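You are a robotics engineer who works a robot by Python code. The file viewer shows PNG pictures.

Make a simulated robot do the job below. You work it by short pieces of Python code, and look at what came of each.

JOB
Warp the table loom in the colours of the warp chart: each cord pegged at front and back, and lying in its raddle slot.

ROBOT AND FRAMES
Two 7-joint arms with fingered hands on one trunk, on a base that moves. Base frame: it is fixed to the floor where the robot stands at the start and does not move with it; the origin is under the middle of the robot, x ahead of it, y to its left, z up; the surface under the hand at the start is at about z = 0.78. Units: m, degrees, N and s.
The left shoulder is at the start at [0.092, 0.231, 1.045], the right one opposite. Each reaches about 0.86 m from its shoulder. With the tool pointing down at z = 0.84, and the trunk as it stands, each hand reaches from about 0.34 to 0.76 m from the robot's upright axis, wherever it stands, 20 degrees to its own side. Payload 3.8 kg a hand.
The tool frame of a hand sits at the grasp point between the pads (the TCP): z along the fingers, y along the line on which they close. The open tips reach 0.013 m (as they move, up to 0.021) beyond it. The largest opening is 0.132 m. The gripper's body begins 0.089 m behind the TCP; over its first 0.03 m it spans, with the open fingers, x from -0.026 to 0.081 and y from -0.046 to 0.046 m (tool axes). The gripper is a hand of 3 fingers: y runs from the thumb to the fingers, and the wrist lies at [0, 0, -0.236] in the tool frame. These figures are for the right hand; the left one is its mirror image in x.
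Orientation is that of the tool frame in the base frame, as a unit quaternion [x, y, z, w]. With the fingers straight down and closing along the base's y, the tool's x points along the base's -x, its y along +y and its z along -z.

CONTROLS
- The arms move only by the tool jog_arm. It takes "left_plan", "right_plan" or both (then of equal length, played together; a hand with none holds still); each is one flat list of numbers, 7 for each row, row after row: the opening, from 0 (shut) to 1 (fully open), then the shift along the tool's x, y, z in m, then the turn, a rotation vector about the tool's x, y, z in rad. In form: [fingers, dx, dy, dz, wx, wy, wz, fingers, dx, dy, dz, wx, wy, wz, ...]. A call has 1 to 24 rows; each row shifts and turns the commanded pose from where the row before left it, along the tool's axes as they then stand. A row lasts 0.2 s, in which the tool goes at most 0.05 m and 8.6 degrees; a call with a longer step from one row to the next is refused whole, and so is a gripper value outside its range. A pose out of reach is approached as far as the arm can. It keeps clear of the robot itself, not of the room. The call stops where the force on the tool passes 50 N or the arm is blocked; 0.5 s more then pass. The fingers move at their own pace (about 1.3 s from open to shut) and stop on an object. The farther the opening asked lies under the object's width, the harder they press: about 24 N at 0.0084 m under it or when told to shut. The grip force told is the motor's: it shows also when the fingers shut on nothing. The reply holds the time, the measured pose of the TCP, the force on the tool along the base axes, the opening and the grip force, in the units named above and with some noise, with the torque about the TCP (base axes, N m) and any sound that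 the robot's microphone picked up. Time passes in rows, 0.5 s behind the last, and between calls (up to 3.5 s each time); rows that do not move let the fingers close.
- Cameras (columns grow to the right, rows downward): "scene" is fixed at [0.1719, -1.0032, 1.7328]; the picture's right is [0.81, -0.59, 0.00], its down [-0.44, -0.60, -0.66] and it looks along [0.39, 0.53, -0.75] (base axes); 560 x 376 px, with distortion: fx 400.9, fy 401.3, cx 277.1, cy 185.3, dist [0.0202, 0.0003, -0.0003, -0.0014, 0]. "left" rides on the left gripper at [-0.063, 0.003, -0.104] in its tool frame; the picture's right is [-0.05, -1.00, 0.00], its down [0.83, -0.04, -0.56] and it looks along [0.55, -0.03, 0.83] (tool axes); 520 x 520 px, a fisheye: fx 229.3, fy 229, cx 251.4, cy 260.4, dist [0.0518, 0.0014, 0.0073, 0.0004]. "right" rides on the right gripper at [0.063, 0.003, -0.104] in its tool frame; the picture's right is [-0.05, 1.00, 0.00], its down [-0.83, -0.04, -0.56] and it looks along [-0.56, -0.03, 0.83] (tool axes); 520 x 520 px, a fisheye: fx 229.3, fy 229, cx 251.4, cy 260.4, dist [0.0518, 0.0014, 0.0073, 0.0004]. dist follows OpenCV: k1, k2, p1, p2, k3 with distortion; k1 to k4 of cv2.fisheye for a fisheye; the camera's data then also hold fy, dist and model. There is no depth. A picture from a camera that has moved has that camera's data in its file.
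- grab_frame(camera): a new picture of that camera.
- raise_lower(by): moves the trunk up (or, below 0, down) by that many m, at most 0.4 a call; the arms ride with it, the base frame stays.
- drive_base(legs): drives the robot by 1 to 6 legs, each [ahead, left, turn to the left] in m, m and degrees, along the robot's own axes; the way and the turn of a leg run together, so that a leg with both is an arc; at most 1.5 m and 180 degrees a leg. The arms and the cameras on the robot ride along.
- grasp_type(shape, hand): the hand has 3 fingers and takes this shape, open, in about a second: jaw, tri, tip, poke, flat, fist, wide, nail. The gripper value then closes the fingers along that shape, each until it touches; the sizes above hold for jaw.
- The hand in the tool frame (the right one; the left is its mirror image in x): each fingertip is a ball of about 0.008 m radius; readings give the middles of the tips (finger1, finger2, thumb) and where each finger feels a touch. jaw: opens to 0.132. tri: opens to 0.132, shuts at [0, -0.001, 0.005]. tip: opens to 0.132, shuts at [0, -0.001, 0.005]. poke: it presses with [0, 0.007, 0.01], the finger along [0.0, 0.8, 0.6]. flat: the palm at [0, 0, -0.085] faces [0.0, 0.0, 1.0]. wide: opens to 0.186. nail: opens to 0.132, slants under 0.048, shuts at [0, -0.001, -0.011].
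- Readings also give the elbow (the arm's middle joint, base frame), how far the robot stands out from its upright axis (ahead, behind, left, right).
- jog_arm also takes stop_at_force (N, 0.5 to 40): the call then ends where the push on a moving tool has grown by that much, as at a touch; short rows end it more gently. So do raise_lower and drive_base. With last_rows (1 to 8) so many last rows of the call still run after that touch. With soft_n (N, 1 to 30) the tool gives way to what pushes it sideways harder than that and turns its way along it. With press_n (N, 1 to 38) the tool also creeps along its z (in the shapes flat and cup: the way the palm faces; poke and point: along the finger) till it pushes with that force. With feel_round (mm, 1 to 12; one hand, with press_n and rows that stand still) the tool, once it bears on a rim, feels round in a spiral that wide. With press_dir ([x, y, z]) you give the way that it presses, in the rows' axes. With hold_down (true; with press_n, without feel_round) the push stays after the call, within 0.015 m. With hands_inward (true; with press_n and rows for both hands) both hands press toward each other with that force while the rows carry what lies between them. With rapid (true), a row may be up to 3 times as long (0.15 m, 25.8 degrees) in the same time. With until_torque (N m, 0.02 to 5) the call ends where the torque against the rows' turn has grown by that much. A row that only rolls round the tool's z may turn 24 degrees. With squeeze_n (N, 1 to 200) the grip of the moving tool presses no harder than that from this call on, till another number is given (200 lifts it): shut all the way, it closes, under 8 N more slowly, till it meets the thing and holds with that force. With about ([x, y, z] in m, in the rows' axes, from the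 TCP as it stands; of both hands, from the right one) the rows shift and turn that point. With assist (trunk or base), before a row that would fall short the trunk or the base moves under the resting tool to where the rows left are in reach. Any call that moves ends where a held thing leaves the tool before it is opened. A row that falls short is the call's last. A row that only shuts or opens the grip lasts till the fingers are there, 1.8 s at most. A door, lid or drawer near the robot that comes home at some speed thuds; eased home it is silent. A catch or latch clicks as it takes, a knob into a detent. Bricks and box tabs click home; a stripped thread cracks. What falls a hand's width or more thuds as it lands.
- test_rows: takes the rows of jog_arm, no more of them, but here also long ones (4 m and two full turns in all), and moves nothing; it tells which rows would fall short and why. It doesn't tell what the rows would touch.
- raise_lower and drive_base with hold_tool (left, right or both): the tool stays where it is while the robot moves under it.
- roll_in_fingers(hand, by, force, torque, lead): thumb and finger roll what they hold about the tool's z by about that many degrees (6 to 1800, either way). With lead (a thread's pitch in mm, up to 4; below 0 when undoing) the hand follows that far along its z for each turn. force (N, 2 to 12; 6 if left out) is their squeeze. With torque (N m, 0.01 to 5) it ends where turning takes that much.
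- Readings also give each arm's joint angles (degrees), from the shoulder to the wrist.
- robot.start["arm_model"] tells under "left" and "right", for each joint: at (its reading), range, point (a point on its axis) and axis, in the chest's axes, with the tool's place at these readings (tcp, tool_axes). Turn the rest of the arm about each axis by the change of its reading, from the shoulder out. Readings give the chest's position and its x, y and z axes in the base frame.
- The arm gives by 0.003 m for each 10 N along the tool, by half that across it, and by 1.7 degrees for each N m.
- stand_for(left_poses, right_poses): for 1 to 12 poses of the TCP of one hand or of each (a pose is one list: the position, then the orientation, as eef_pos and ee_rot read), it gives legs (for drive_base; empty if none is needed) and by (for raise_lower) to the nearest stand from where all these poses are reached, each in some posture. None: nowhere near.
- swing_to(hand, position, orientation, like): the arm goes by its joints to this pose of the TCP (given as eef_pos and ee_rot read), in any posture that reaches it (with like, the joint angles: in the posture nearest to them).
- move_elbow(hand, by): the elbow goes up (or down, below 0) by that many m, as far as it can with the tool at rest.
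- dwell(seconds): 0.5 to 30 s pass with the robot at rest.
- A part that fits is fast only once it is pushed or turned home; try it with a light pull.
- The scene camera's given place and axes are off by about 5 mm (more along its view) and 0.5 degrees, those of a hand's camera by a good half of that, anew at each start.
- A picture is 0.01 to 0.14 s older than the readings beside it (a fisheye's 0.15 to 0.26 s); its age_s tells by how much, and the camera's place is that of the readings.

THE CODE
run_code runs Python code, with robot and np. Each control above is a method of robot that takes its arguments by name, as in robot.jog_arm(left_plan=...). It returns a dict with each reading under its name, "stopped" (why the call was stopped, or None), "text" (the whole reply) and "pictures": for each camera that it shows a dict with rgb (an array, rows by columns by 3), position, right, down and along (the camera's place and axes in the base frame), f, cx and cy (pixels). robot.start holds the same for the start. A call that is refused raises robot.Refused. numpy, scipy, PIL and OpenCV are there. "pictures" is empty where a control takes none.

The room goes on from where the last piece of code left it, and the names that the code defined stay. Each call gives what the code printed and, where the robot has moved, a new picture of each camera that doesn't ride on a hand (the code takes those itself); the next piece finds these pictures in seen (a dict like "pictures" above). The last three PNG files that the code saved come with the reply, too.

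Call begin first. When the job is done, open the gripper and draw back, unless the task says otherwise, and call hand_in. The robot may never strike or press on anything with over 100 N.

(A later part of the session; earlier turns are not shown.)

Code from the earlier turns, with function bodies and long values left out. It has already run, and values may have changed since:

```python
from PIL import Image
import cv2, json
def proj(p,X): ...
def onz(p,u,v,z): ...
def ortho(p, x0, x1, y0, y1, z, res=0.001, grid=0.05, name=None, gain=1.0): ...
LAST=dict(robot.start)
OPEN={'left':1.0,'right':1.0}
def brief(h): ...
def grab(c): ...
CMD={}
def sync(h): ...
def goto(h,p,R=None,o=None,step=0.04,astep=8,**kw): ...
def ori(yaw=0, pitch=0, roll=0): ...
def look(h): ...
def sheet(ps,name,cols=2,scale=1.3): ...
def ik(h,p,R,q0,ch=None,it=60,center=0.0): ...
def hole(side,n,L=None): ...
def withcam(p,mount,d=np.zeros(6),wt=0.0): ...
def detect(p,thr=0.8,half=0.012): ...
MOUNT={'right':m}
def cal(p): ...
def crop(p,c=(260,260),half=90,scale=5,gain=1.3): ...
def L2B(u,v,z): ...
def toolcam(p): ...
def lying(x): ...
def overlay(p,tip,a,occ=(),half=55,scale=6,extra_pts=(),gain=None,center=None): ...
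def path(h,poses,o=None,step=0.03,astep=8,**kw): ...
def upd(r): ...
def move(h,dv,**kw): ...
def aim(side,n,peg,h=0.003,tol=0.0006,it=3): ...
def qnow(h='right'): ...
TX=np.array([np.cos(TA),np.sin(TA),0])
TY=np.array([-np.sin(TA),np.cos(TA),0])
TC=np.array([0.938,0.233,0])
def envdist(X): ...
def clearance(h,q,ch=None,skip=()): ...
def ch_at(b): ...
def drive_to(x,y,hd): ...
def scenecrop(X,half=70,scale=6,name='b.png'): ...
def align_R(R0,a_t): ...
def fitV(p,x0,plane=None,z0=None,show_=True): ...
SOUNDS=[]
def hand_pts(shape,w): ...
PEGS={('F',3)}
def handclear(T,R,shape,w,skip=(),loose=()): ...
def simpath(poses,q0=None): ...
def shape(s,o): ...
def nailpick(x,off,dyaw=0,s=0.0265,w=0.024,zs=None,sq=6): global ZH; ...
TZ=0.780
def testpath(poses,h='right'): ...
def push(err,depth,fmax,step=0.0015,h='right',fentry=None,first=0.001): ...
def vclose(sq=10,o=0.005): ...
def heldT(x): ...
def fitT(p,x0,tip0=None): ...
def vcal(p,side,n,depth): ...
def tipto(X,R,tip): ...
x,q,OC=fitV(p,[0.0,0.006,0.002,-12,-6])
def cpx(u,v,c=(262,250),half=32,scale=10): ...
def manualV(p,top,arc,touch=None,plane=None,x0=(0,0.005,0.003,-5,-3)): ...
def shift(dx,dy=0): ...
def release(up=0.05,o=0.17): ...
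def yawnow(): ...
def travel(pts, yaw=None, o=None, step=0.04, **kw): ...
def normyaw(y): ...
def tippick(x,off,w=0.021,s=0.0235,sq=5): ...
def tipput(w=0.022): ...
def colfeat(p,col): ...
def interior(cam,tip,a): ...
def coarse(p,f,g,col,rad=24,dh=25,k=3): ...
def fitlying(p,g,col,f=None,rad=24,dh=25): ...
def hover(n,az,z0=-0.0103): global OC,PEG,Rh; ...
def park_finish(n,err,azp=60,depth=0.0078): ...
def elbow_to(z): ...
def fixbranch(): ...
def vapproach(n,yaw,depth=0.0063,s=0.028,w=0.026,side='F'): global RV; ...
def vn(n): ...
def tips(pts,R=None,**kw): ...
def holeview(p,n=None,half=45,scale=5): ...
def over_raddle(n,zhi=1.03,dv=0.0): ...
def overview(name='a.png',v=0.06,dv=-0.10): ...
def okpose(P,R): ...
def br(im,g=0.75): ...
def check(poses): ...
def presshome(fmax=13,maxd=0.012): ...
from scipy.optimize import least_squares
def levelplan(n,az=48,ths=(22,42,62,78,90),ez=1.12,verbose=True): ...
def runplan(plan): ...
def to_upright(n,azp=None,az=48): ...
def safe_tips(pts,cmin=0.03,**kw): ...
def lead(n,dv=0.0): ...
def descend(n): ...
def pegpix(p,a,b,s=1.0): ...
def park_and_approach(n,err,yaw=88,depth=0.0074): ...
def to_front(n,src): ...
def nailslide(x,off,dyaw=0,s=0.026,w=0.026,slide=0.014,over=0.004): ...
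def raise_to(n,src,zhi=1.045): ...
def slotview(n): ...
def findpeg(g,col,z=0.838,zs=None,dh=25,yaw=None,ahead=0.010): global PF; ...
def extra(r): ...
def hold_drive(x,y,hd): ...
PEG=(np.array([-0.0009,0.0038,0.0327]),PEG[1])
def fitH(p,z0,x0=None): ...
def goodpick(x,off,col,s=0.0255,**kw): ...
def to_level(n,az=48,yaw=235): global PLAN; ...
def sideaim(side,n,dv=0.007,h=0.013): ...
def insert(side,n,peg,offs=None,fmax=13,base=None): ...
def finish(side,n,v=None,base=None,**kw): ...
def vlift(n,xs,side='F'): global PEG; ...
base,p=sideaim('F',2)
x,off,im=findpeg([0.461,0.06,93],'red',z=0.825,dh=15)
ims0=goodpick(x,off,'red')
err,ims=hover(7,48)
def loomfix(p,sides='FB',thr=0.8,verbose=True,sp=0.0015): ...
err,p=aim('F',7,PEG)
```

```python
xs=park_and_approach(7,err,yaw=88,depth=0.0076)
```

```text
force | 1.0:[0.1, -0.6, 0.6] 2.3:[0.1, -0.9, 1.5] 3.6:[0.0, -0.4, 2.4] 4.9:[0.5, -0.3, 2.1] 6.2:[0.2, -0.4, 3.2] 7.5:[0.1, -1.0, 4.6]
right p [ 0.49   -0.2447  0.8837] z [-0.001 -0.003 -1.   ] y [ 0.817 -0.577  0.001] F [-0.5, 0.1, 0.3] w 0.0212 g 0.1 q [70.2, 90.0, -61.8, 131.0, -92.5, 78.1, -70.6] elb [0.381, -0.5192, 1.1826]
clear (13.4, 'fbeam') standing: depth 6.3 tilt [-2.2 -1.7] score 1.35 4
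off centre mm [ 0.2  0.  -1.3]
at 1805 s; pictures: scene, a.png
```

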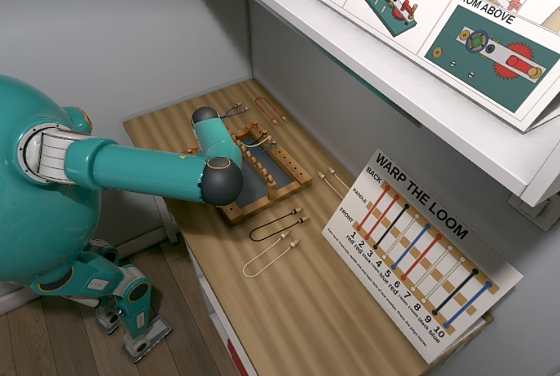

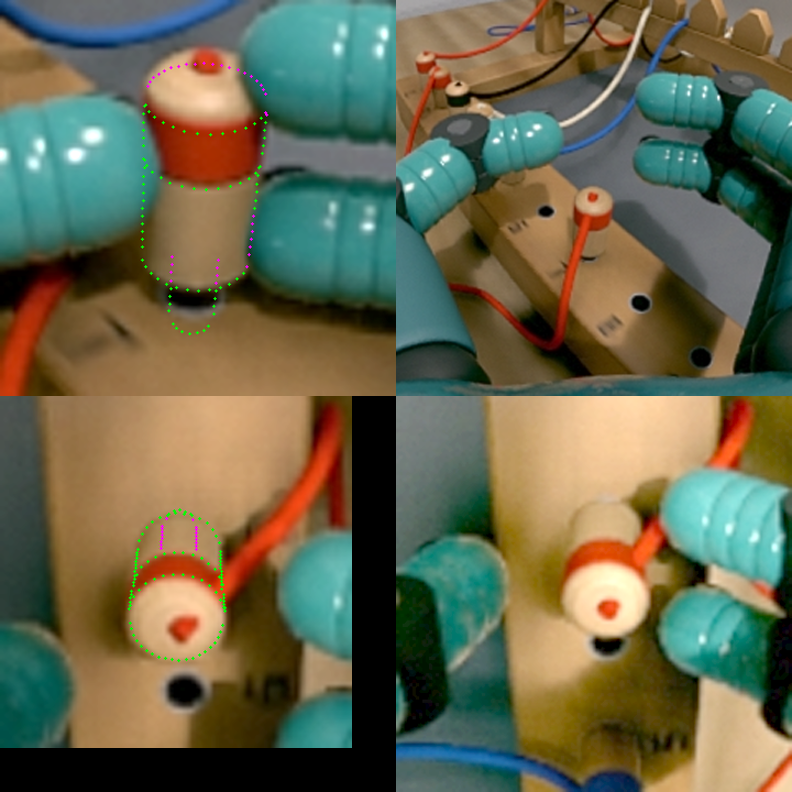

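```python
def vturn(n,yaw,xs):
    move('right',[0,0,0.025],step=0.012)
    xs,im0=vapproach(n,yaw,depth=xs[2]); p=look('right')
    return xs,[im0,cv2.resize(br(crop(p,(260,250),60,3,1.0)),(360,360))]
xs,ims=vturn(7,124,xs); sheet(ims,'b.png',scale=1.2)
p2=vlift(7,xs); print(PEG)
RV=ori(88); v2=vn(2)
safe_tips([L2B(-0.03,vn(7),0.89),L2B(-0.045,vn(4),0.98),L2B(-0.045,v2+0.05,1.04),L2B(-0.03,v2+0.19,1.042)],step=0.022,cmin=0.025)
p=cal(look('right')); print(LAST['right_fingertips'],LAST['right_grip_force'],LAST['right_mean force'],clearance('right',qnow()))
c=proj(p,L2B(0.0,v2,0.85)); Image.fromarray(br(crop(p,np.clip(c,90,430),90,4,1.0))).save('a.png')
scenecrop(L2B(0.0,v2,0.88),half=45,scale=8,name='c.png')
```

```text
clear (13.3, 'fbeam') standing: depth 6.2 tilt [-1.9 -2.7] score 1.39 3
off centre mm [-0.1  0.1 -0.3]
[[0.0124, 0.0091, 0.0052], [-0.0115, 0.0094, 0.0039], [-0.0003, -0.0101, 0.0039]] [[0.0061, 0.0077, 0.0043], [-0.0061, 0.0071, 0.0048], [0.0009, -0.0031, 0.0043]] 7.1 0.0042 [0.13, -0.08, 0.18]
tip by hole [ 0.7  3.7 31.5] 3
[[0.0124, 0.0091, 0.0052], [-0.0115, 0.0094, 0.0039], [-0.0003, -0.0101, 0.0039]] [[0.0054, 0.0064, 0.0049], [-0.0057, 0.0067, 0.0044], [0.0012, -0.0033, 0.0043]] 8.2
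(array([0.0003, 0.0024, 0.0315]), array([0., 0., 1.]))
[[0.0124, 0.0091, 0.0052], [-0.0115, 0.0094, 0.0039], [-0.0003, -0.0101, 0.0039]] 8.3 [0.03, -0.08, 0.33] (0.038, 'shelf/fore')
at 1822 s; pictures: scene, b.png, a.png, c.png
```

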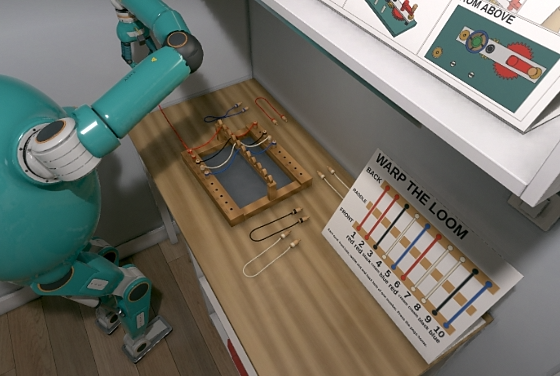

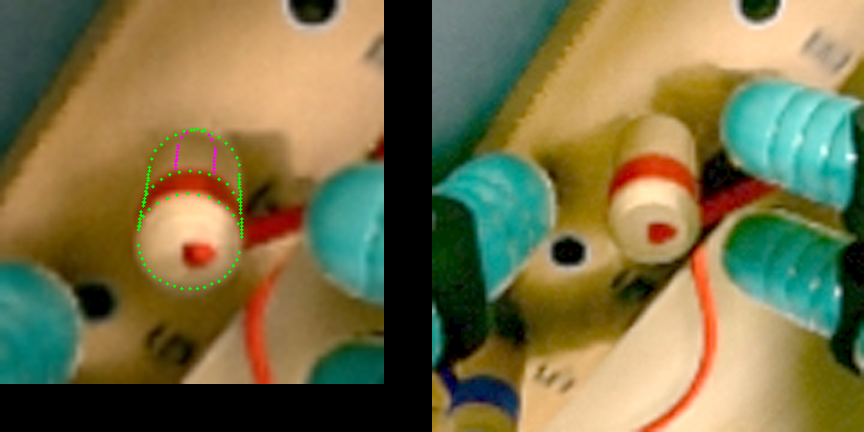

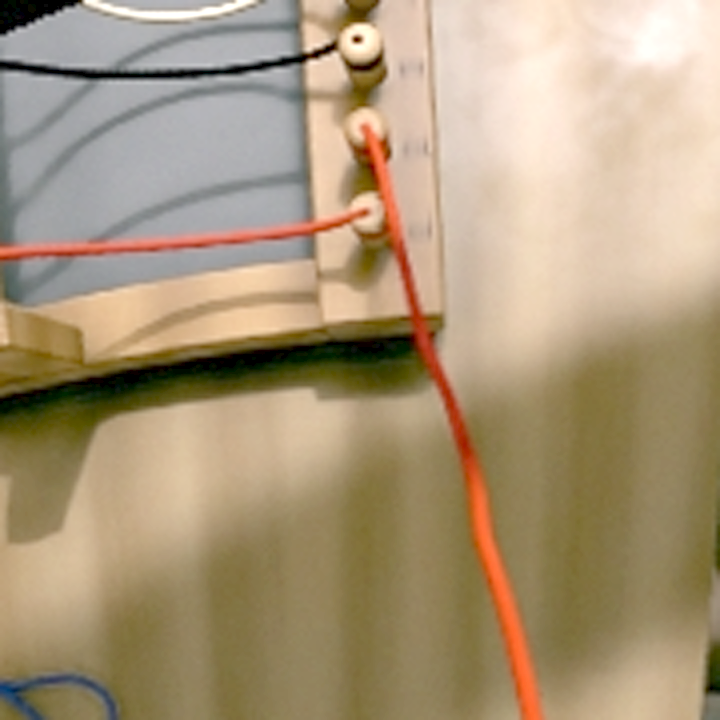

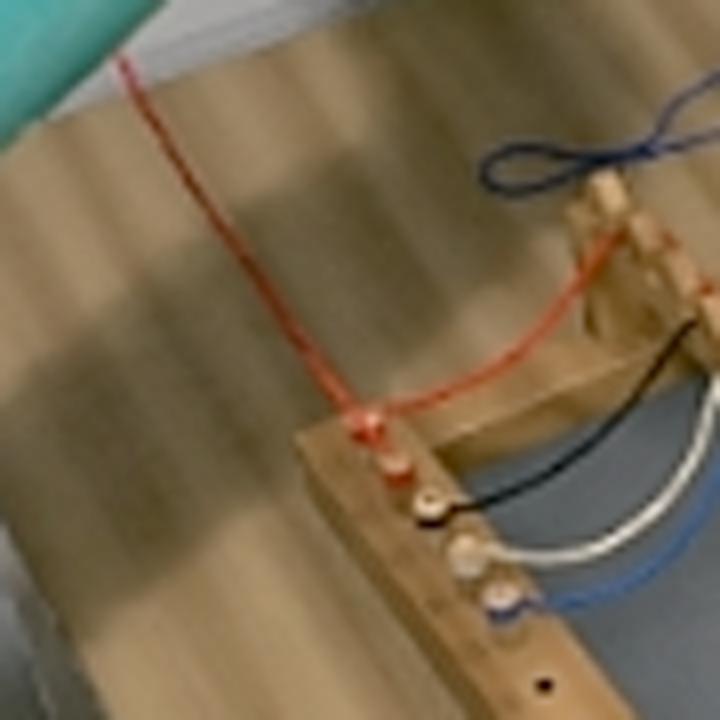

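```python
def swing_back(n,sg=1):
    v=vn(n)
    safe_tips([L2B(0.0,v+sg*0.195,1.044),L2B(0.05,v+sg*0.185,1.042),L2B(0.11,v+sg*0.15,1.032)],step=0.015,cmin=0.025)
    shift(0.043)
    safe_tips([L2B(0.15,v+sg*0.07,1.025),L2B(0.165,v,1.02),L2B(0.19,v,0.995),L2B(0.23,v,0.955)],step=0.014,cmin=0.025)
    return slotview(n)
Image.fromarray(swing_back(2)).save('a.png')
```

```text
base [0.1123, -0.0478, 14.9] (0.075, 'lwall/knuckle')
[[0.0124, 0.0091, 0.0052], [-0.0115, 0.0094, 0.0039], [-0.0003, -0.0101, 0.0039]] 7.9 [-0.19, -0.13, 0.12] (0.112, 'raddle/tip')
at 1832 s; pictures: scene, a.png
```

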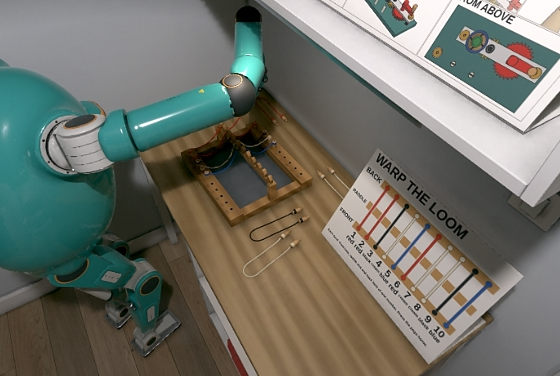

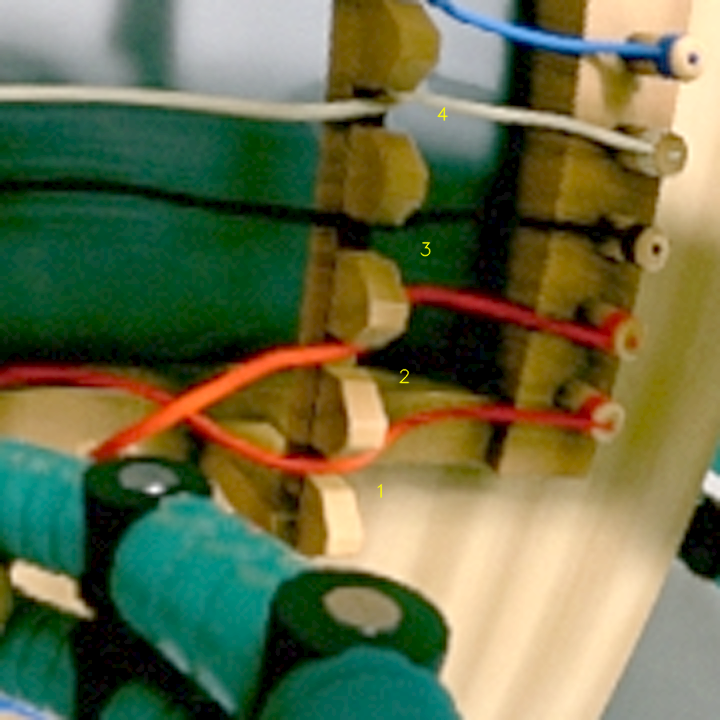

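```python
def descend(n):
    v=vn(n)
    tips([L2B(0.255,v,0.91),L2B(0.258,v,0.865),L2B(0.25,v,0.848)],step=0.014)
    base,p=sideaim('B',n); print(LAST['right_fingertips'],LAST.get('right_touch'),LAST['right_grip_force'],LAST['right_mean force'])
    sheet([holeview(p),cv2.resize(br(p['rgb']),(450,450))],'a.png',scale=1.3); return base
base=descend(2)
```

```text
tip-hole mm [-1.   8.4 12.9] axis [ 0.003  0.003 -1.   ] ['B2', 'B6']
tip-hole mm [-1.   8.4 12.9] axis [ 0.003  0.003 -1.   ] ['B2', 'B6']
[[0.0124, 0.0091, 0.0052], [-0.0115, 0.0094, 0.0039], [-0.0003, -0.0101, 0.0039]] [[0.0067, 0.007, 0.0045], [-0.0064, 0.0072, 0.0047], [0.0009, -0.0036, 0.0039]] 8.0 [0.15, -0.05, -0.03]
at 1837 s; pictures: scene, a.png
```

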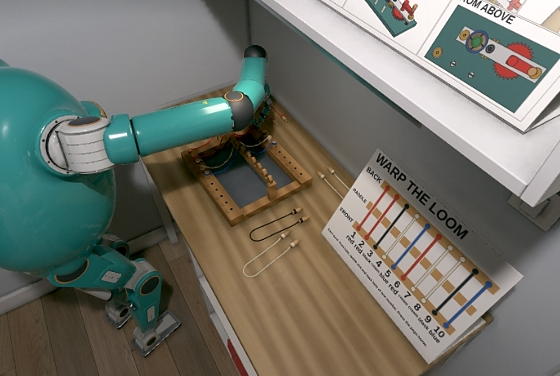

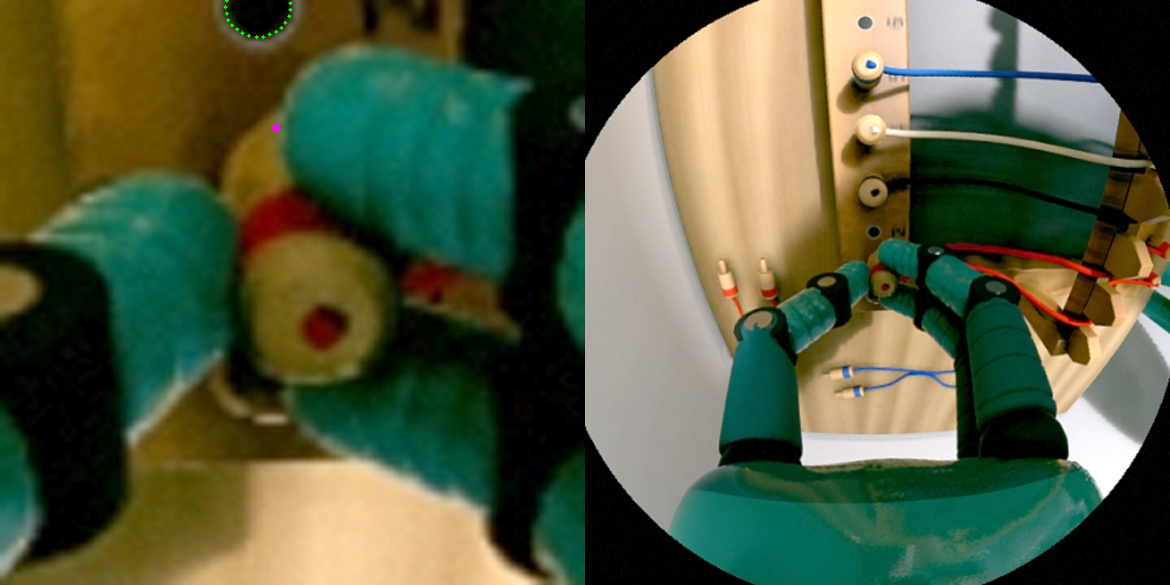

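```python
finish('B',2,v=0.05,base=base+[0.0004,0,0])
```

```text
tip-hole mm [ 0.3 -0.8  1.8] axis [ 0.003  0.003 -1.   ] ['B6']
(0.0 0.0) 0.7:[0.2, 0.1, 0.2] 1.7:[0.5, 0.4, 0.8] 2.7:[0.4, -0.2, 1.3] 3.7:[0.1, 0.2, 1.4] 4.9:[0.1, -0.5, 1.8] 6.0:[0.2, -0.3, 1.4]
limit 8:[-0.4, -0.1, 3.2] 10:[0.1, -0.7, 4.6] 12:[0.0, -0.2, 6.4] 14:[0.1, -0.4, 5.2] 16:[0.7, -0.1, 6.6] 18:[2.4, -0.5, 9.3]
limit [[0.012, 0.0092, 0.0039], [-0.0124, 0.0079, 0.004], [0.0, -0.0096, 0.0028]] 9.9 ['heard: snap', 'heard: snap', 'heard: snap']
Traceback (most recent call last):
  File "code196", line 1, in <module>
    finish('B',2,v=0.05,base=base+[0.0004,0,0])
    ~~~~~~^^^^^^^^^^^^^^^^^^^^^^^^^^^^^^^^^^^^^
  File "code186", line 35, in finish
    sheet([holeview(p0),cv2.resize(br(crop(p,(260,250),45,5,1)),(450,450))],'a.png'); raise Bad(res)
                                                                                      ^^^^^^^^^^^^^^
Bad: limit
at 1853 s; pictures: scene, a.png
```

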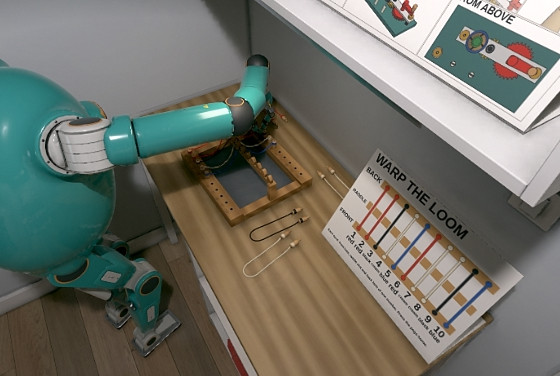

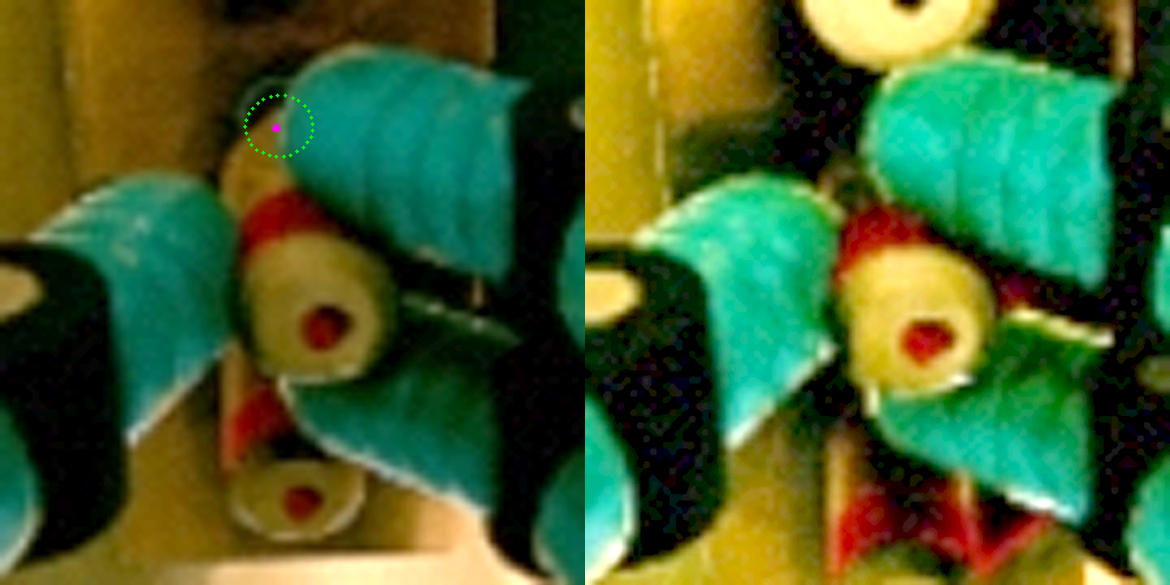

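```python
def pulltest(fmax=3.8,first=0.005):
    P0=CMD['right'][0].copy(); log=[]; n0=len(SOUNDS); held=False
    for up in np.arange(first,first+0.0101,0.001):
        goto('right',P0+[0,0,up],step=0.003); upd(robot.dwell(seconds=0.5)); F=LAST['right_mean force']; log.append('%.0f:%.1f'%(up*1000,F[2]))
        if F[2]<-fmax: held=True; break
        if len(SOUNDS)>n0: break
    print('held' if held else 'not held',' '.join(log),SOUNDS[n0:]); return held
held=pulltest()
```

```text
held 5:0.7 6:0.3 7:-2.8 8:-5.2 []
at 1858 s; pictures: scene
```

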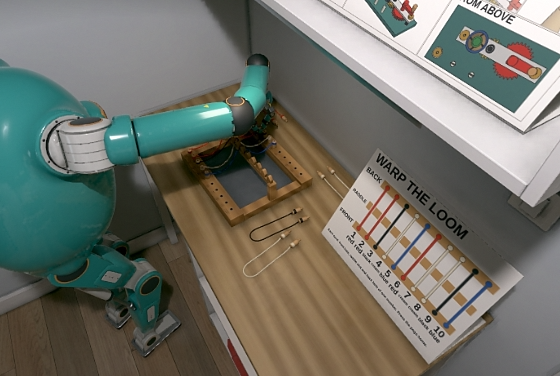

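```python
res=presshome(fmax=9.5,maxd=0.010)
print(LAST['right_fingertips'])
move('right',[0,0,0.003]); release(0.05); PEGS.add(('B',2)); print(LAST.get('right_touch'))
p=overview(v=0.05)
```

```text
Traceback (most recent call last):
  File "code198", line 1, in <module>
    res=presshome(fmax=9.5,maxd=0.010)
  File "code124", line 4, in presshome
    goto('right',P0-[0,0,dep],step=0.003,stop_at_force=12); upd(robot.dwell(seconds=0.5)); F=LAST['right_mean force']; log.append('%.0f:%s'%(dep*1000,np.round(F,1).tolist()))
    ~~~~^^^^^^^^^^^^^^^^^^^^^^^^^^^^^^^^^^^^^^^^^^^^^^^^^^
  File "code5", line 30, in goto
    return jog(h,rows_between(p0,R0,np.array(p,float),R,o,o,step,astep),**kw)
  File "code6", line 25, in jog
    CMD[h]=pose(h); raise Bad('OFF by %.4f m %.1f deg'%(e,ea))
                    ^^^^^^^^^^^^^^^^^^^^^^^^^^^^^^^^^^^^^^^^^^
Bad: OFF by 0.0060 m 0.5 deg
at 1862 s; pictures: scene
```

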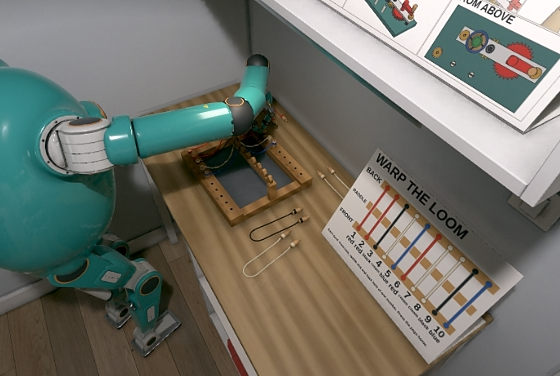

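```python
print(LAST['right_force'] if 'right_force' in LAST else '',SOUNDS[-3:],len(SOUNDS)); brief('right')
upd(robot.jog_arm(right_plan=[OPEN['right'],0,0,-0.0025,0,0,0]*2)); upd(robot.dwell(seconds=0.5)); print(LAST['right_mean force'],LAST['right_fingertips'])
upd(robot.jog_arm(right_plan=[0.17,0,0,0,0,0,0]*3)); OPEN['right']=0.17; sync('right')
move('right',[0,0,0.02],step=0.008); move('right',[0,0,0.05],step=0.02); PEGS.add(('B',2)); print(LAST.get('right_touch'))
p=overview(v=0.05)
```

```text
 ['heard: snap', 'heard: snap', 'heard: snap'] 10
right p [ 0.7516 -0.1055  0.8379] z [ 0.007  0.004 -1.   ] y [-0.999  0.034 -0.007] F [0.7, -0.8, 10.0] w 0.0037 g 10.2 q [87.7, 47.5, -72.4, 64.9, -93.6, 81.3, 52.6] elb [0.5403, -0.3154, 1.1182]
[1.83, -1.56, 4.16] [[0.0118, 0.009, 0.0052], [-0.0127, 0.0082, 0.003], [0.0002, -0.0084, 0.0028]]
None
at 1870 s; pictures: scene, a.png
```

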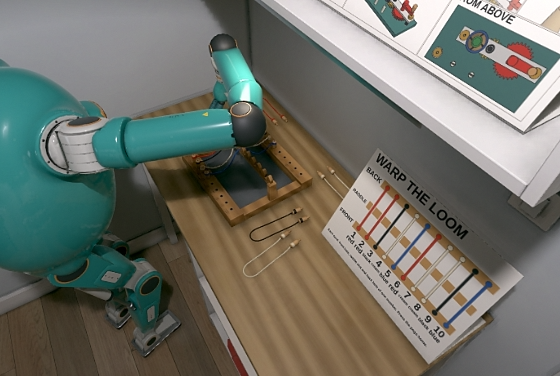

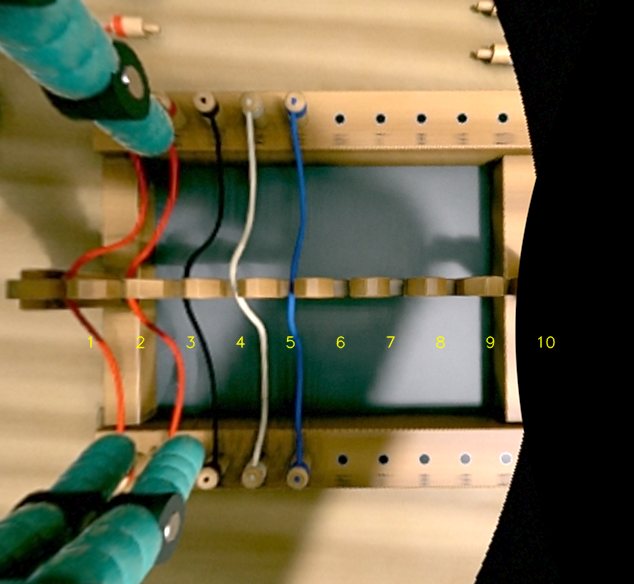

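```python
print(SOUNDS)
Rv=ori(20,25); Pv=np.array([0.70,-0.13,0.945])
check([(np.array([0.66,-0.13,0.97]),ori(20)),(Pv,Rv),(Pv,ori(20,-25))])
print(Rv.apply([0,0,1]),Rv.apply([-0.56,0,0.83]),ori(20,-25).apply([-0.56,0,0.83]))
```

```text
['heard: snap', 'heard: snap', 'heard: snap', 'heard: pop', 'heard: snap', 'heard: snap', 'heard: snap', 'heard: snap', 'heard: snap', 'heard: snap']
every row is in reach
[ 0.66 -0.13  0.97] [ 95.  65. -68.  97. -85.  92. 138.] 0.0 (0.06, 'raddle/tip')
[ 0.7   -0.13   0.945] [ 99.  42. -75.  47. -78. 112. 112.] 0.0001 (0.066, 'bwall/fore')
[ 0.7   -0.13   0.945] [  89.   74.  -71.  113. -108.   70.  148.] 0.0001 (0.062, 'raddle/tip')
[-0.3971 -0.1445 -0.9063] [ 0.1473  0.0536 -0.9889] [ 0.8065  0.2936 -0.5156]
at 1870 s; pictures: scene
```

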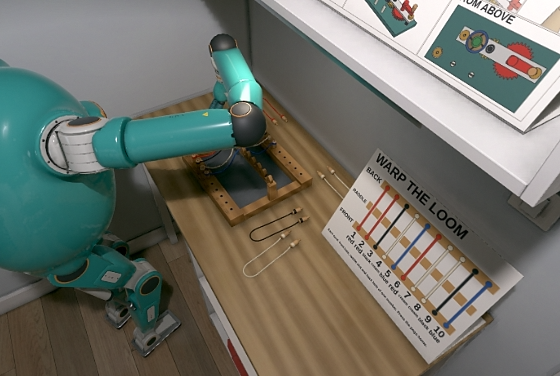

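```python
print(TC,TX,TY)
for y in (0.1,-0.06,-0.2,-0.37): print(y,TC[0]+(0.005-(y-TC[1])*TX[1])/TX[0])
for yaw in (268,88):
    T=np.array([0.847,-0.056,TZ+0.013]); q,e=ik('right',T,ori(yaw),np.r_[qnow()[:6],150-yaw]); print(yaw,q.round(),round(e,4),clearance('right',q,skip=('tip',)),handclear(T,ori(yaw),'tip',0.02,loose=[([0.887,-0.063],268)]))
for hd in (25,33):
    ch=ch_at(np.array([0.125,-0.047,hd])); q,e=ik('right',T,ori(268),np.r_[qnow()[:6],-120],ch); print(hd,q.round(),round(e,4),clearance('right',q,ch,skip=('tip',)))
```

```text
[0.938 0.233 0.   ] [ 0.9956 -0.0941  0.    ] [0.0941 0.9956 0.    ]
0.1 0.9304500875499405
-0.06 0.9153256345612554
-0.2 0.902091738196156
-0.37 0.886022006895678
268 [  92.   28.  -80.   29.  -87.   74. -144.] 0.0409 (0.006, 'frame/knuckle') (2.8, 'loose0')
88 [ 92.  28. -80.  29. -87.  74.  36.] 0.0409 (-0.003, 'frame/knuckle') (4.1, 'loose0')
25 [  87.   37.  -71.   27.  -93.   78. -146.] 0.0 (-0.004, 'bwall/knuckle')
33 [  79.   56.  -70.   50.  -91.   76. -135.] 0.0 (-0.004, 'bwall/knuckle')
at 1870 s; pictures: none, as the robot has not moved
```

```python
for sh,w in (('tip',0.02),('tip',0.013),('nail',0.024)):
    X,r=hand_pts(sh,w); print(sh,w,'y',(X[:,1]-r).min().round(3),(X[:,1]+r).max().round(3),'at z',X[(X[:,1]+r).argmax(),2].round(3),X[(X[:,1]-r).argmin(),2].round(3))
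ch=ch_at(np.array([0.125,-0.047,27]))
for yaw,roll in ((268,0),(268,5),(268,-5),(88,5),(88,-5)):
    R=ori(yaw,0,roll); X,r=hand_pts('tip',0.02); q,e=ik('right',T,R,np.r_[qnow()[:6],140-yaw],ch)
    print(yaw,roll,R.apply([0,0,1]).round(2),'hand-wall %.3f'%(envdist(T+R.apply(X))['bwall']-r).min(),q.round(),round(e,4),clearance('right',q,ch,skip=('tip','knuckle')))
```

```text
tip 0.02 y -0.06 0.057 at z -0.044 -0.044
tip 0.013 y -0.059 0.056 at z -0.044 -0.044
nail 0.024 y -0.071 0.066 at z -0.046 -0.046
268 0 [ 0.  0. -1.] hand-wall 0.010 [  84.   43.  -70.   35.  -92.   78. -142.] 0.0 (0.016, 'bwall/fore')
268 5 [-0.09  0.   -1.  ] hand-wall -0.004 [  89.   30.  -72.    6.  -87.   82. -158.] 0.0047 (0.001, 'bwall/fore')
268 -5 [ 0.09 -0.   -1.  ] hand-wall 0.014 [  82.   48.  -71.   48.  -97.   74. -133.] 0.0 (0.029, 'bwall/palm')
88 5 [ 0.09 -0.   -1.  ] hand-wall 0.012 [ 82.  48. -71.  48. -97.  74.  47.] 0.0 (0.029, 'bwall/palm')
88 -5 [-0.09  0.   -1.  ] hand-wall -0.004 [ 89.  30. -72.   6. -87.  82.  22.] 0.0046 (0.001, 'bwall/fore')
at 1870 s; pictures: none, as the robot has not moved
```

```python
travel([0.62,-0.12,0.99],200,o=0.16)
drive_to(0.122,-0.048,28); shape('tip',0.16)
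route=[(np.array([0.72,-0.02,0.96]),ori(268)),(np.array([0.82,-0.04,0.92]),ori(268,0,-4)),(np.array([0.835,-0.06,0.85]),ori(268,0,-4))]
check(route); path('right',route,step=0.03)
p=cal(look('right')); PF=p; print(clearance('right',qnow(),skip=('tip','knuckle')))
im=br(ortho(p,0.72,0.96,-0.16,0.14,TZ,res=0.0004))
for y in np.arange(-0.16,0.14,0.01):
    xw=TC[0]+(0.005-(y-TC[1])*TX[1])/TX[0]; cv2.circle(im,(int((0.14-y)/0.0004),int((0.96-xw)/0.0004)),1,(255,0,255),-1)
Image.fromarray(im).save('a.png')
c=proj(p,hole('B',2)+[0,0,0.01]); Image.fromarray(br(crop(p,c,60,7,1.0))).save('b.png')
x,sc_,sc0=fitlying(p,[0.847,-0.06,268],'red',lying,dh=15); off=0.5*(CMD['right'][0]-p['tcp'][0]); print(x,sc_,sc0)
Image.fromarray(overlay(p,*lying(x),half=45,scale=5)).save('c.png')
```

```text
base [0.1193, -0.0442, 28.2] out [0.56, 0.28, 0.309, 0.51]
every row is in reach
[ 0.72 -0.02  0.96] [  90.   64.  -63.   88.  -89.   94. -106.] 0.0 (0.088, 'raddle/tip')
[ 0.82 -0.04  0.92] [  89.   58.  -65.   65.  -95.   88. -124.] 0.0 (0.028, 'bwall/knuckle')
[ 0.835 -0.06   0.85 ] [  83.   56.  -66.   59.  -97.   81. -129.] 0.0 (0.011, 'bwall/knuckle')
(0.039, 'bwall/palm')
[  0.8452  -0.06   266.6325] 1.2751702035012065 1.6330319286552408
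at 1879 s; pictures: scene, a.png, b.png, c.png
```

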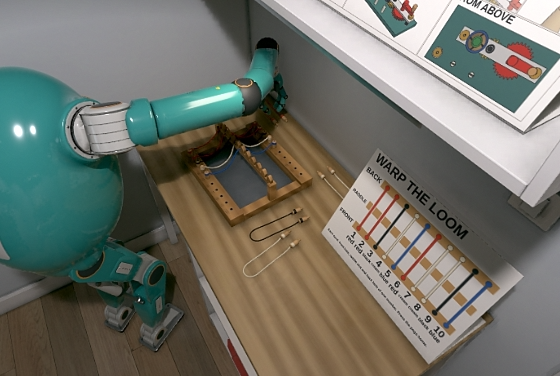

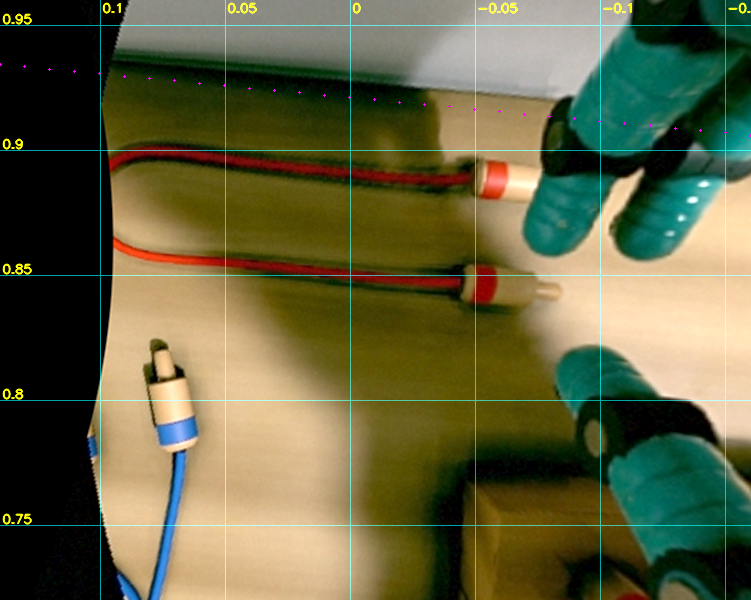

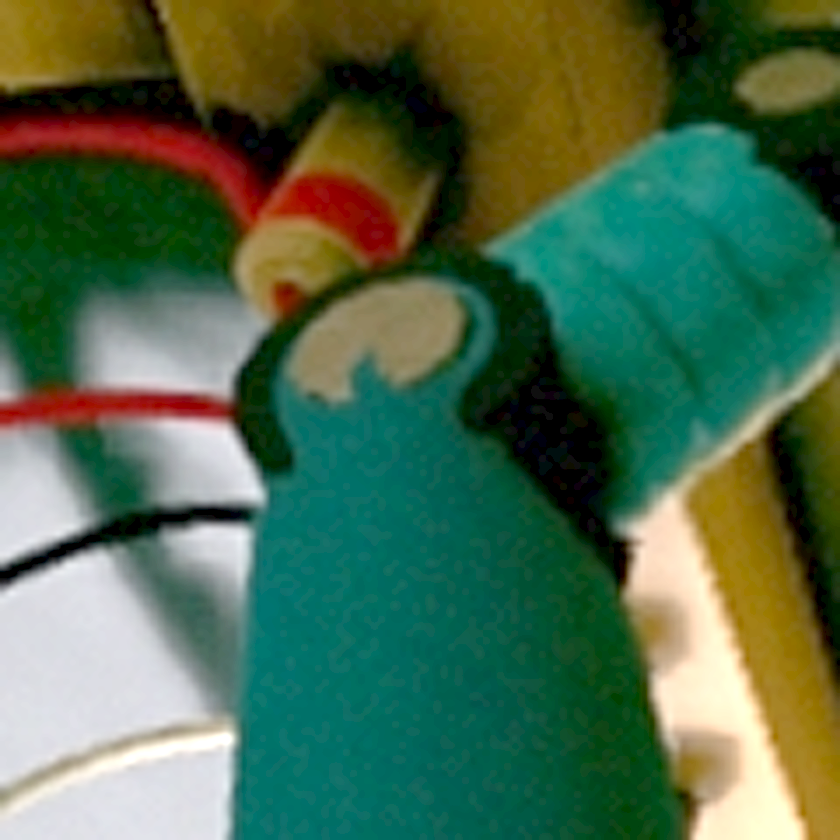

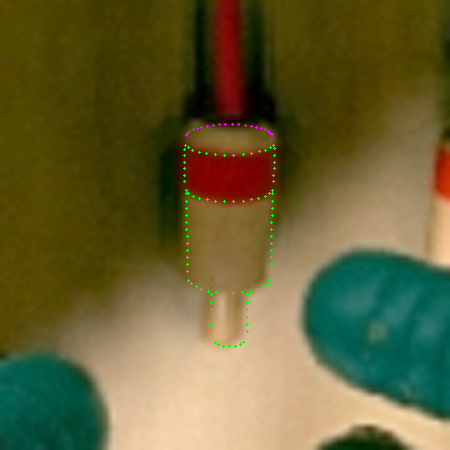

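```python
tippick(x,off,w=0.020)
P=CMD['right'][0]; travel([[0.838,-0.015,P[2]]],250,step=0.012); travel([[0.812,0.010,P[2]]],205,step=0.012); print(LAST['right_fingertips'],LAST.get('right_touch'))
tipput()
goto('right',[0.775,0.02,0.885]); shape('nail',0.18)
x,off,im=findpeg([0.808,0.008,205],'red',z=0.83,dh=20,ahead=0.0)
tip,a=lying(x); T=tip-0.026*a; T[2]=TZ-0.002
q,e=ik('right',T,ori(x[2]),qnow()); print(q.round(),e,clearance('right',q,skip=('tip','knuckle')),handclear(T,ori(x[2]),'nail',0.024,loose=[([0.80,0.073],5),([0.887,-0.063],268)]))
sheet([im,cv2.resize(br(PF['rgb']),(450,450))],'a.png')
```

```text
touch at 0.7931
[[0.0117, 0.013, 0.0049], [-0.0117, 0.0125, 0.0053], [0.0, -0.0131, 0.004]] [[0.0114, 0.0072, 0.007], [-0.0122, 0.0064, 0.0055], [0.0004, -0.0073, 0.0064]] 5.2
[[0.0117, 0.013, 0.0049], [-0.0117, 0.0125, 0.0053], [0.0, -0.0131, 0.004]] [[0.0116, 0.007, 0.0069], [-0.0119, 0.007, 0.0066], [-0.0003, -0.0077, 0.006]]
peg [  0.8082   0.0066 206.8191] score 1.40 1.77
[ 83.  40. -68.  41. -97.  78. -71.] 8.561631281527757e-06 (0.031, 'bwall/cam') (10.3, 'loose0')
at 1898 s; pictures: scene, a.png
```

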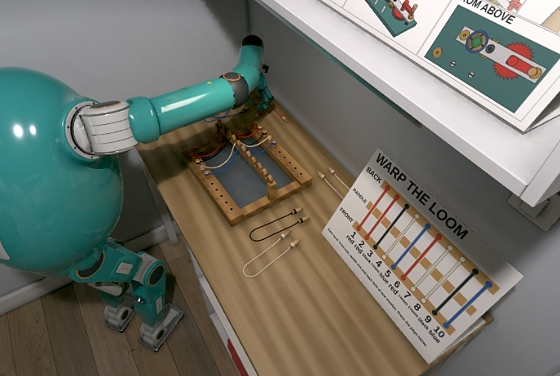

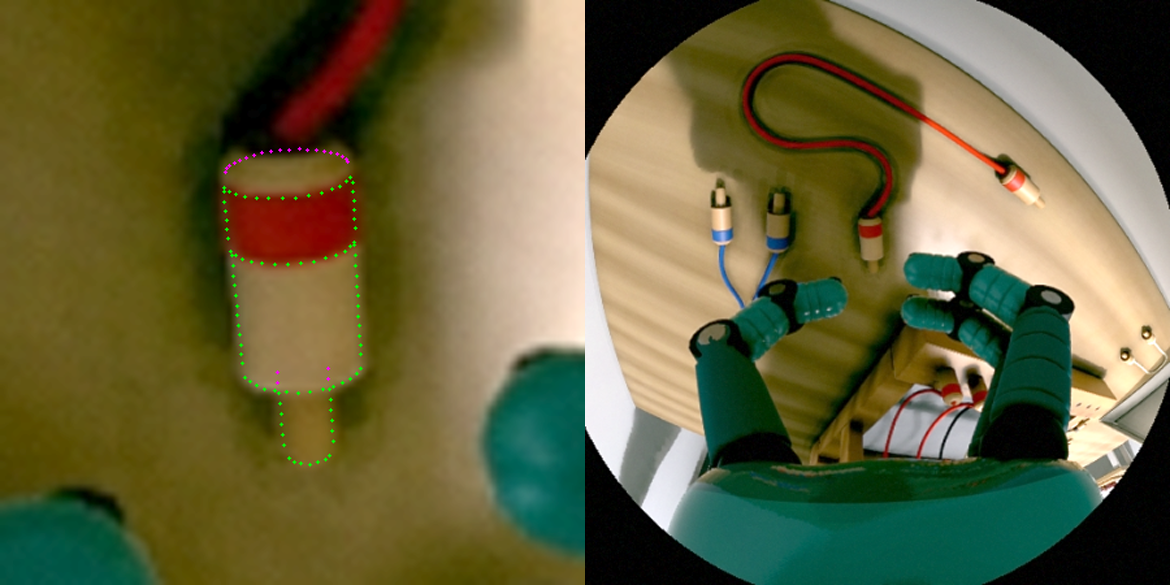

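```python
HP=[(np.array([0.80,0.015,0.90]),ori(225)),(np.array([0.795,0.02,0.97]),ori(235)),(np.array([0.795,0.025,1.06]),ori(235,30)),(np.array([0.79,0.03,1.165]),ori(235,64)),(np.array([0.72,0.06,1.178]),ori(235,64)),(np.array([0.64,0.075,1.178]),ori(235,62))]
check(HP)
q=qnow()
for P,R in HP:
    q,e=ik('right',P,R,q); assert clearance('right',q)[0]>0.025
ims0=goodpick(x,off,'red')
path('right',HP[:2],step=0.025,astep=8); path('right',HP[2:],step=0.014,astep=4)
p=cal(look('right')); print(LAST['right_fingertips'],LAST['right_grip_force'],LAST['right_width'],LAST['right_mean force'],clearance('right',qnow())); brief('right')
sheet([br(p['rgb']),ims0[0]],'a.png',scale=1.4)
```

```text
every row is in reach
[0.8   0.015 0.9  ] [ 91.  49. -66.  57. -94.  90. -80.] 0.0 (0.059, 'bwall/cam')
[0.795 0.02  0.97 ] [ 97.  51. -65.  58. -92.  96. -89.] 0.0 (0.062, 'bwall/knuckle')
[0.795 0.025 1.06 ] [ 90.  71. -53.  89. -93.  75. -78.] 0.0 (0.074, 'bwall/knuckle')
[0.79  0.03  1.165] [  77.   86.  -42.  108. -102.   42.  -66.] 0.0001 (0.079, 'shelf/fore')
[0.72  0.06  1.178] [  82.   85.  -42.  121. -112.   50.  -48.] 0.0 (0.066, 'shelf/fore')
[0.64  0.075 1.178] [  87.   82.  -41.  133. -116.   62.  -34.] 0.0 (0.059, 'shelf/fore')
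touch at 0.7768 [None, [-0.0126, 0.0161, -0.0028], None]
[[0.0126, 0.0129, -0.0111], [-0.0121, 0.012, -0.0116], [0.0004, -0.0153, -0.012]] [[0.0099, 0.0079, -0.0093], [-0.0106, 0.0078, -0.0086], [0.0, -0.0085, -0.0108]] 6.0
[[0.0126, 0.0129, -0.0111], [-0.0121, 0.012, -0.0116], [0.0004, -0.0153, -0.012]] [[0.0101, 0.0059, -0.0095], [-0.0107, 0.005, -0.0094], [0.0004, -0.0073, -0.0113]] 5.6 0.0093
in hand [  1.   -0.6 -10.4] [-3.3 -1.6] score 1.24
[[0.0122, 0.0122, -0.0112], [-0.0119, 0.0104, -0.0108], [0.0004, -0.0153, -0.012]] 5.7 0.0091 [0.32, 0.1, -0.11] (0.059, 'shelf/fore')
right p [0.6404 0.0756 1.177 ] z [ 0.507  0.723 -0.469] y [ 0.819 -0.574 -0.001] F [0.0, 0.5, 0.6] w 0.0091 g 5.7 q [86.3, 81.1, -39.6, 132.8, -116.2, 63.4, -34.4] elb [0.5656, -0.3829, 1.2073]
at 1915 s; pictures: scene, a.png
```

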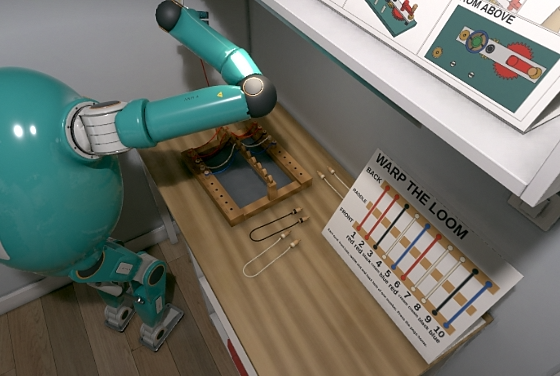

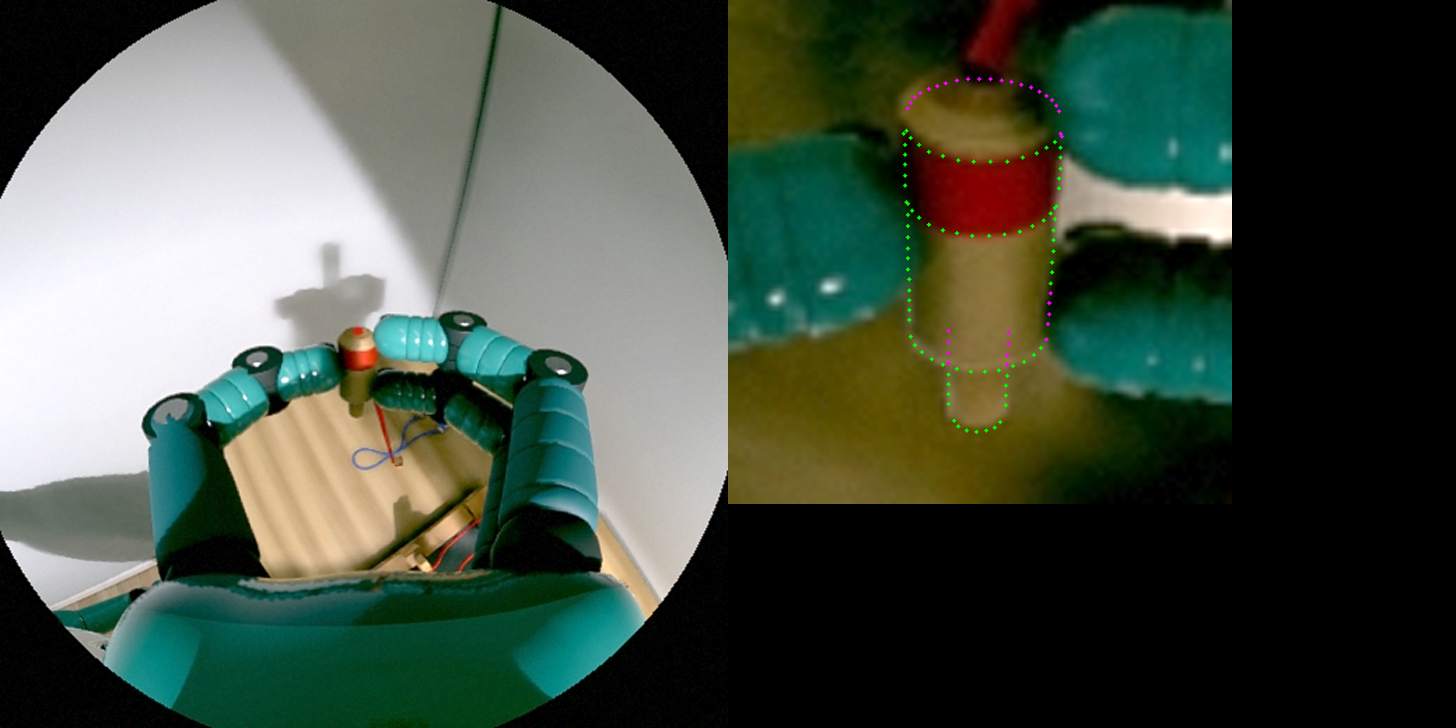

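```python
hold_drive(0.073,-0.045,14.7)
path('right',[(np.array([0.53,0.08,1.172]),ori(235,57)),(np.array([0.445,0.075,1.16]),ori(235,50))],step=0.014,astep=3); upd(robot.dwell(seconds=0.8))
LP=[(np.array([0.44,0.045,1.13]),ori(235,42)),(np.array([0.435,-0.04,1.10]),ori(235,27)),(np.array([0.43,-0.12,1.04]),ori(235,10)),(np.array([0.43,-0.19,0.94]),ori(235))]
path('right',LP,step=0.014,astep=5)
print(LAST['right_fingertips'],LAST['right_grip_force'],LAST['right_width'])
to_level(6)
err,ims=hover(6,48); sheet(ims,'a.png',cols=3,scale=1.0); print(LAST['right_width'])
```

```text
base [0.0763, -0.0459, 14.6] (0.078, 'lwall/knuckle') (0.06, 'shelf/fore')
[[0.0122, 0.0122, -0.0112], [-0.0126, 0.0111, -0.0095], [0.0004, -0.0153, -0.012]] 6.3 0.0088
right p [ 0.4903 -0.215   0.8832] z [ 0.669  0.743 -0.001] y [ 0.743 -0.669  0.001] F [0.6, 0.6, 0.2] w 0.0082 g 6.1 q [19.9, 90.6, -70.6, 127.2, -100.9, -56.5, -118.3] elb [0.2957, -0.5699, 1.1182]
in hand [  1.9  -1.  -10.3] [-3.9 -0.4] score 1.53
clear (-0.5, 'fbeam')
tip-hole mm [-2.1  2.5  4.8] axis [ 0.002 -0.    -1.   ] ['F6', 'F7']
tip-hole mm [1.  0.9 1.3] axis [ 0.002 -0.001 -1.   ] ['F7']
tip-hole mm [-0.1 -0.4  4.6] axis [ 0.001  0.002 -1.   ] ['F6', 'F7']
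0.0087
at 1950 s; pictures: scene, a.png
```

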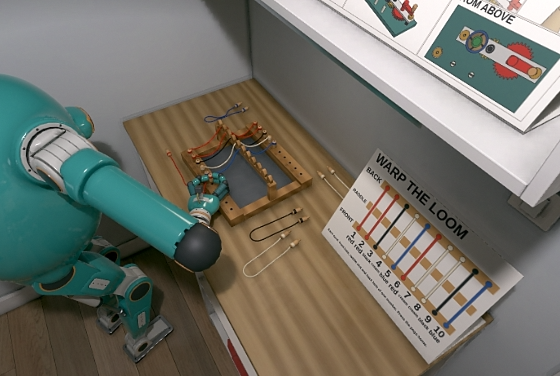

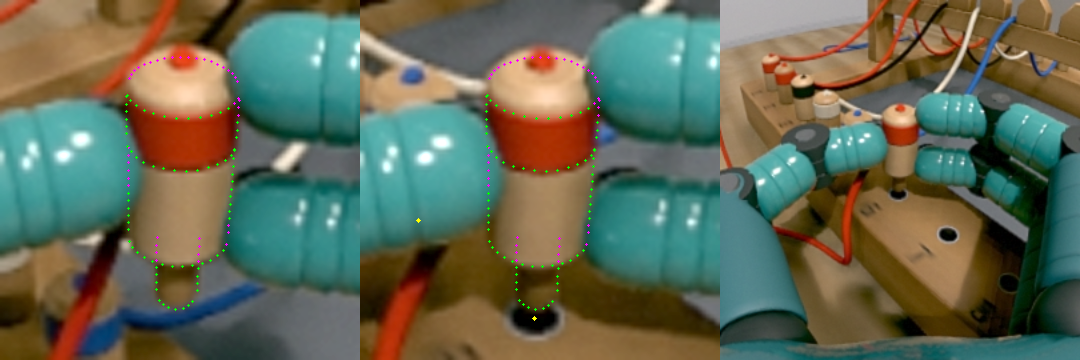

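```python
s=grab('scene'); GB=onz(s,169,153,TZ+0.0065); print(GB)
xs=park_and_approach(6,err,yaw=100,depth=0.0068)
```

```text
[0.4563 0.0047 0.7865]
limit | 1.0:[-0.3, -0.1, 0.2] 2.3:[0.3, -0.1, 1.0] 3.6:[-0.2, -0.5, 2.3] 4.9:[-0.1, -0.4, 1.0] 6.2:[-0.1, -0.8, 3.6] 6.8:[-0.2, -0.5, 3.0]
right p [ 0.4912 -0.2154  0.8823] z [-0.003  0.001 -1.   ] y [ 0.819 -0.573 -0.003] F [-0.3, -0.7, 0.2] w 0.0214 g 0.0 q [77.1, 84.8, -67.8, 130.9, -93.1, 78.9, -65.4] elb [0.411, -0.4964, 1.1772]
clear (14.2, 'fbeam') standing: depth 5.5 tilt [0.  0.3] score 1.49 4
off centre mm [-0.   0.6  0.4]
at 1981 s; pictures: scene, a.png
```

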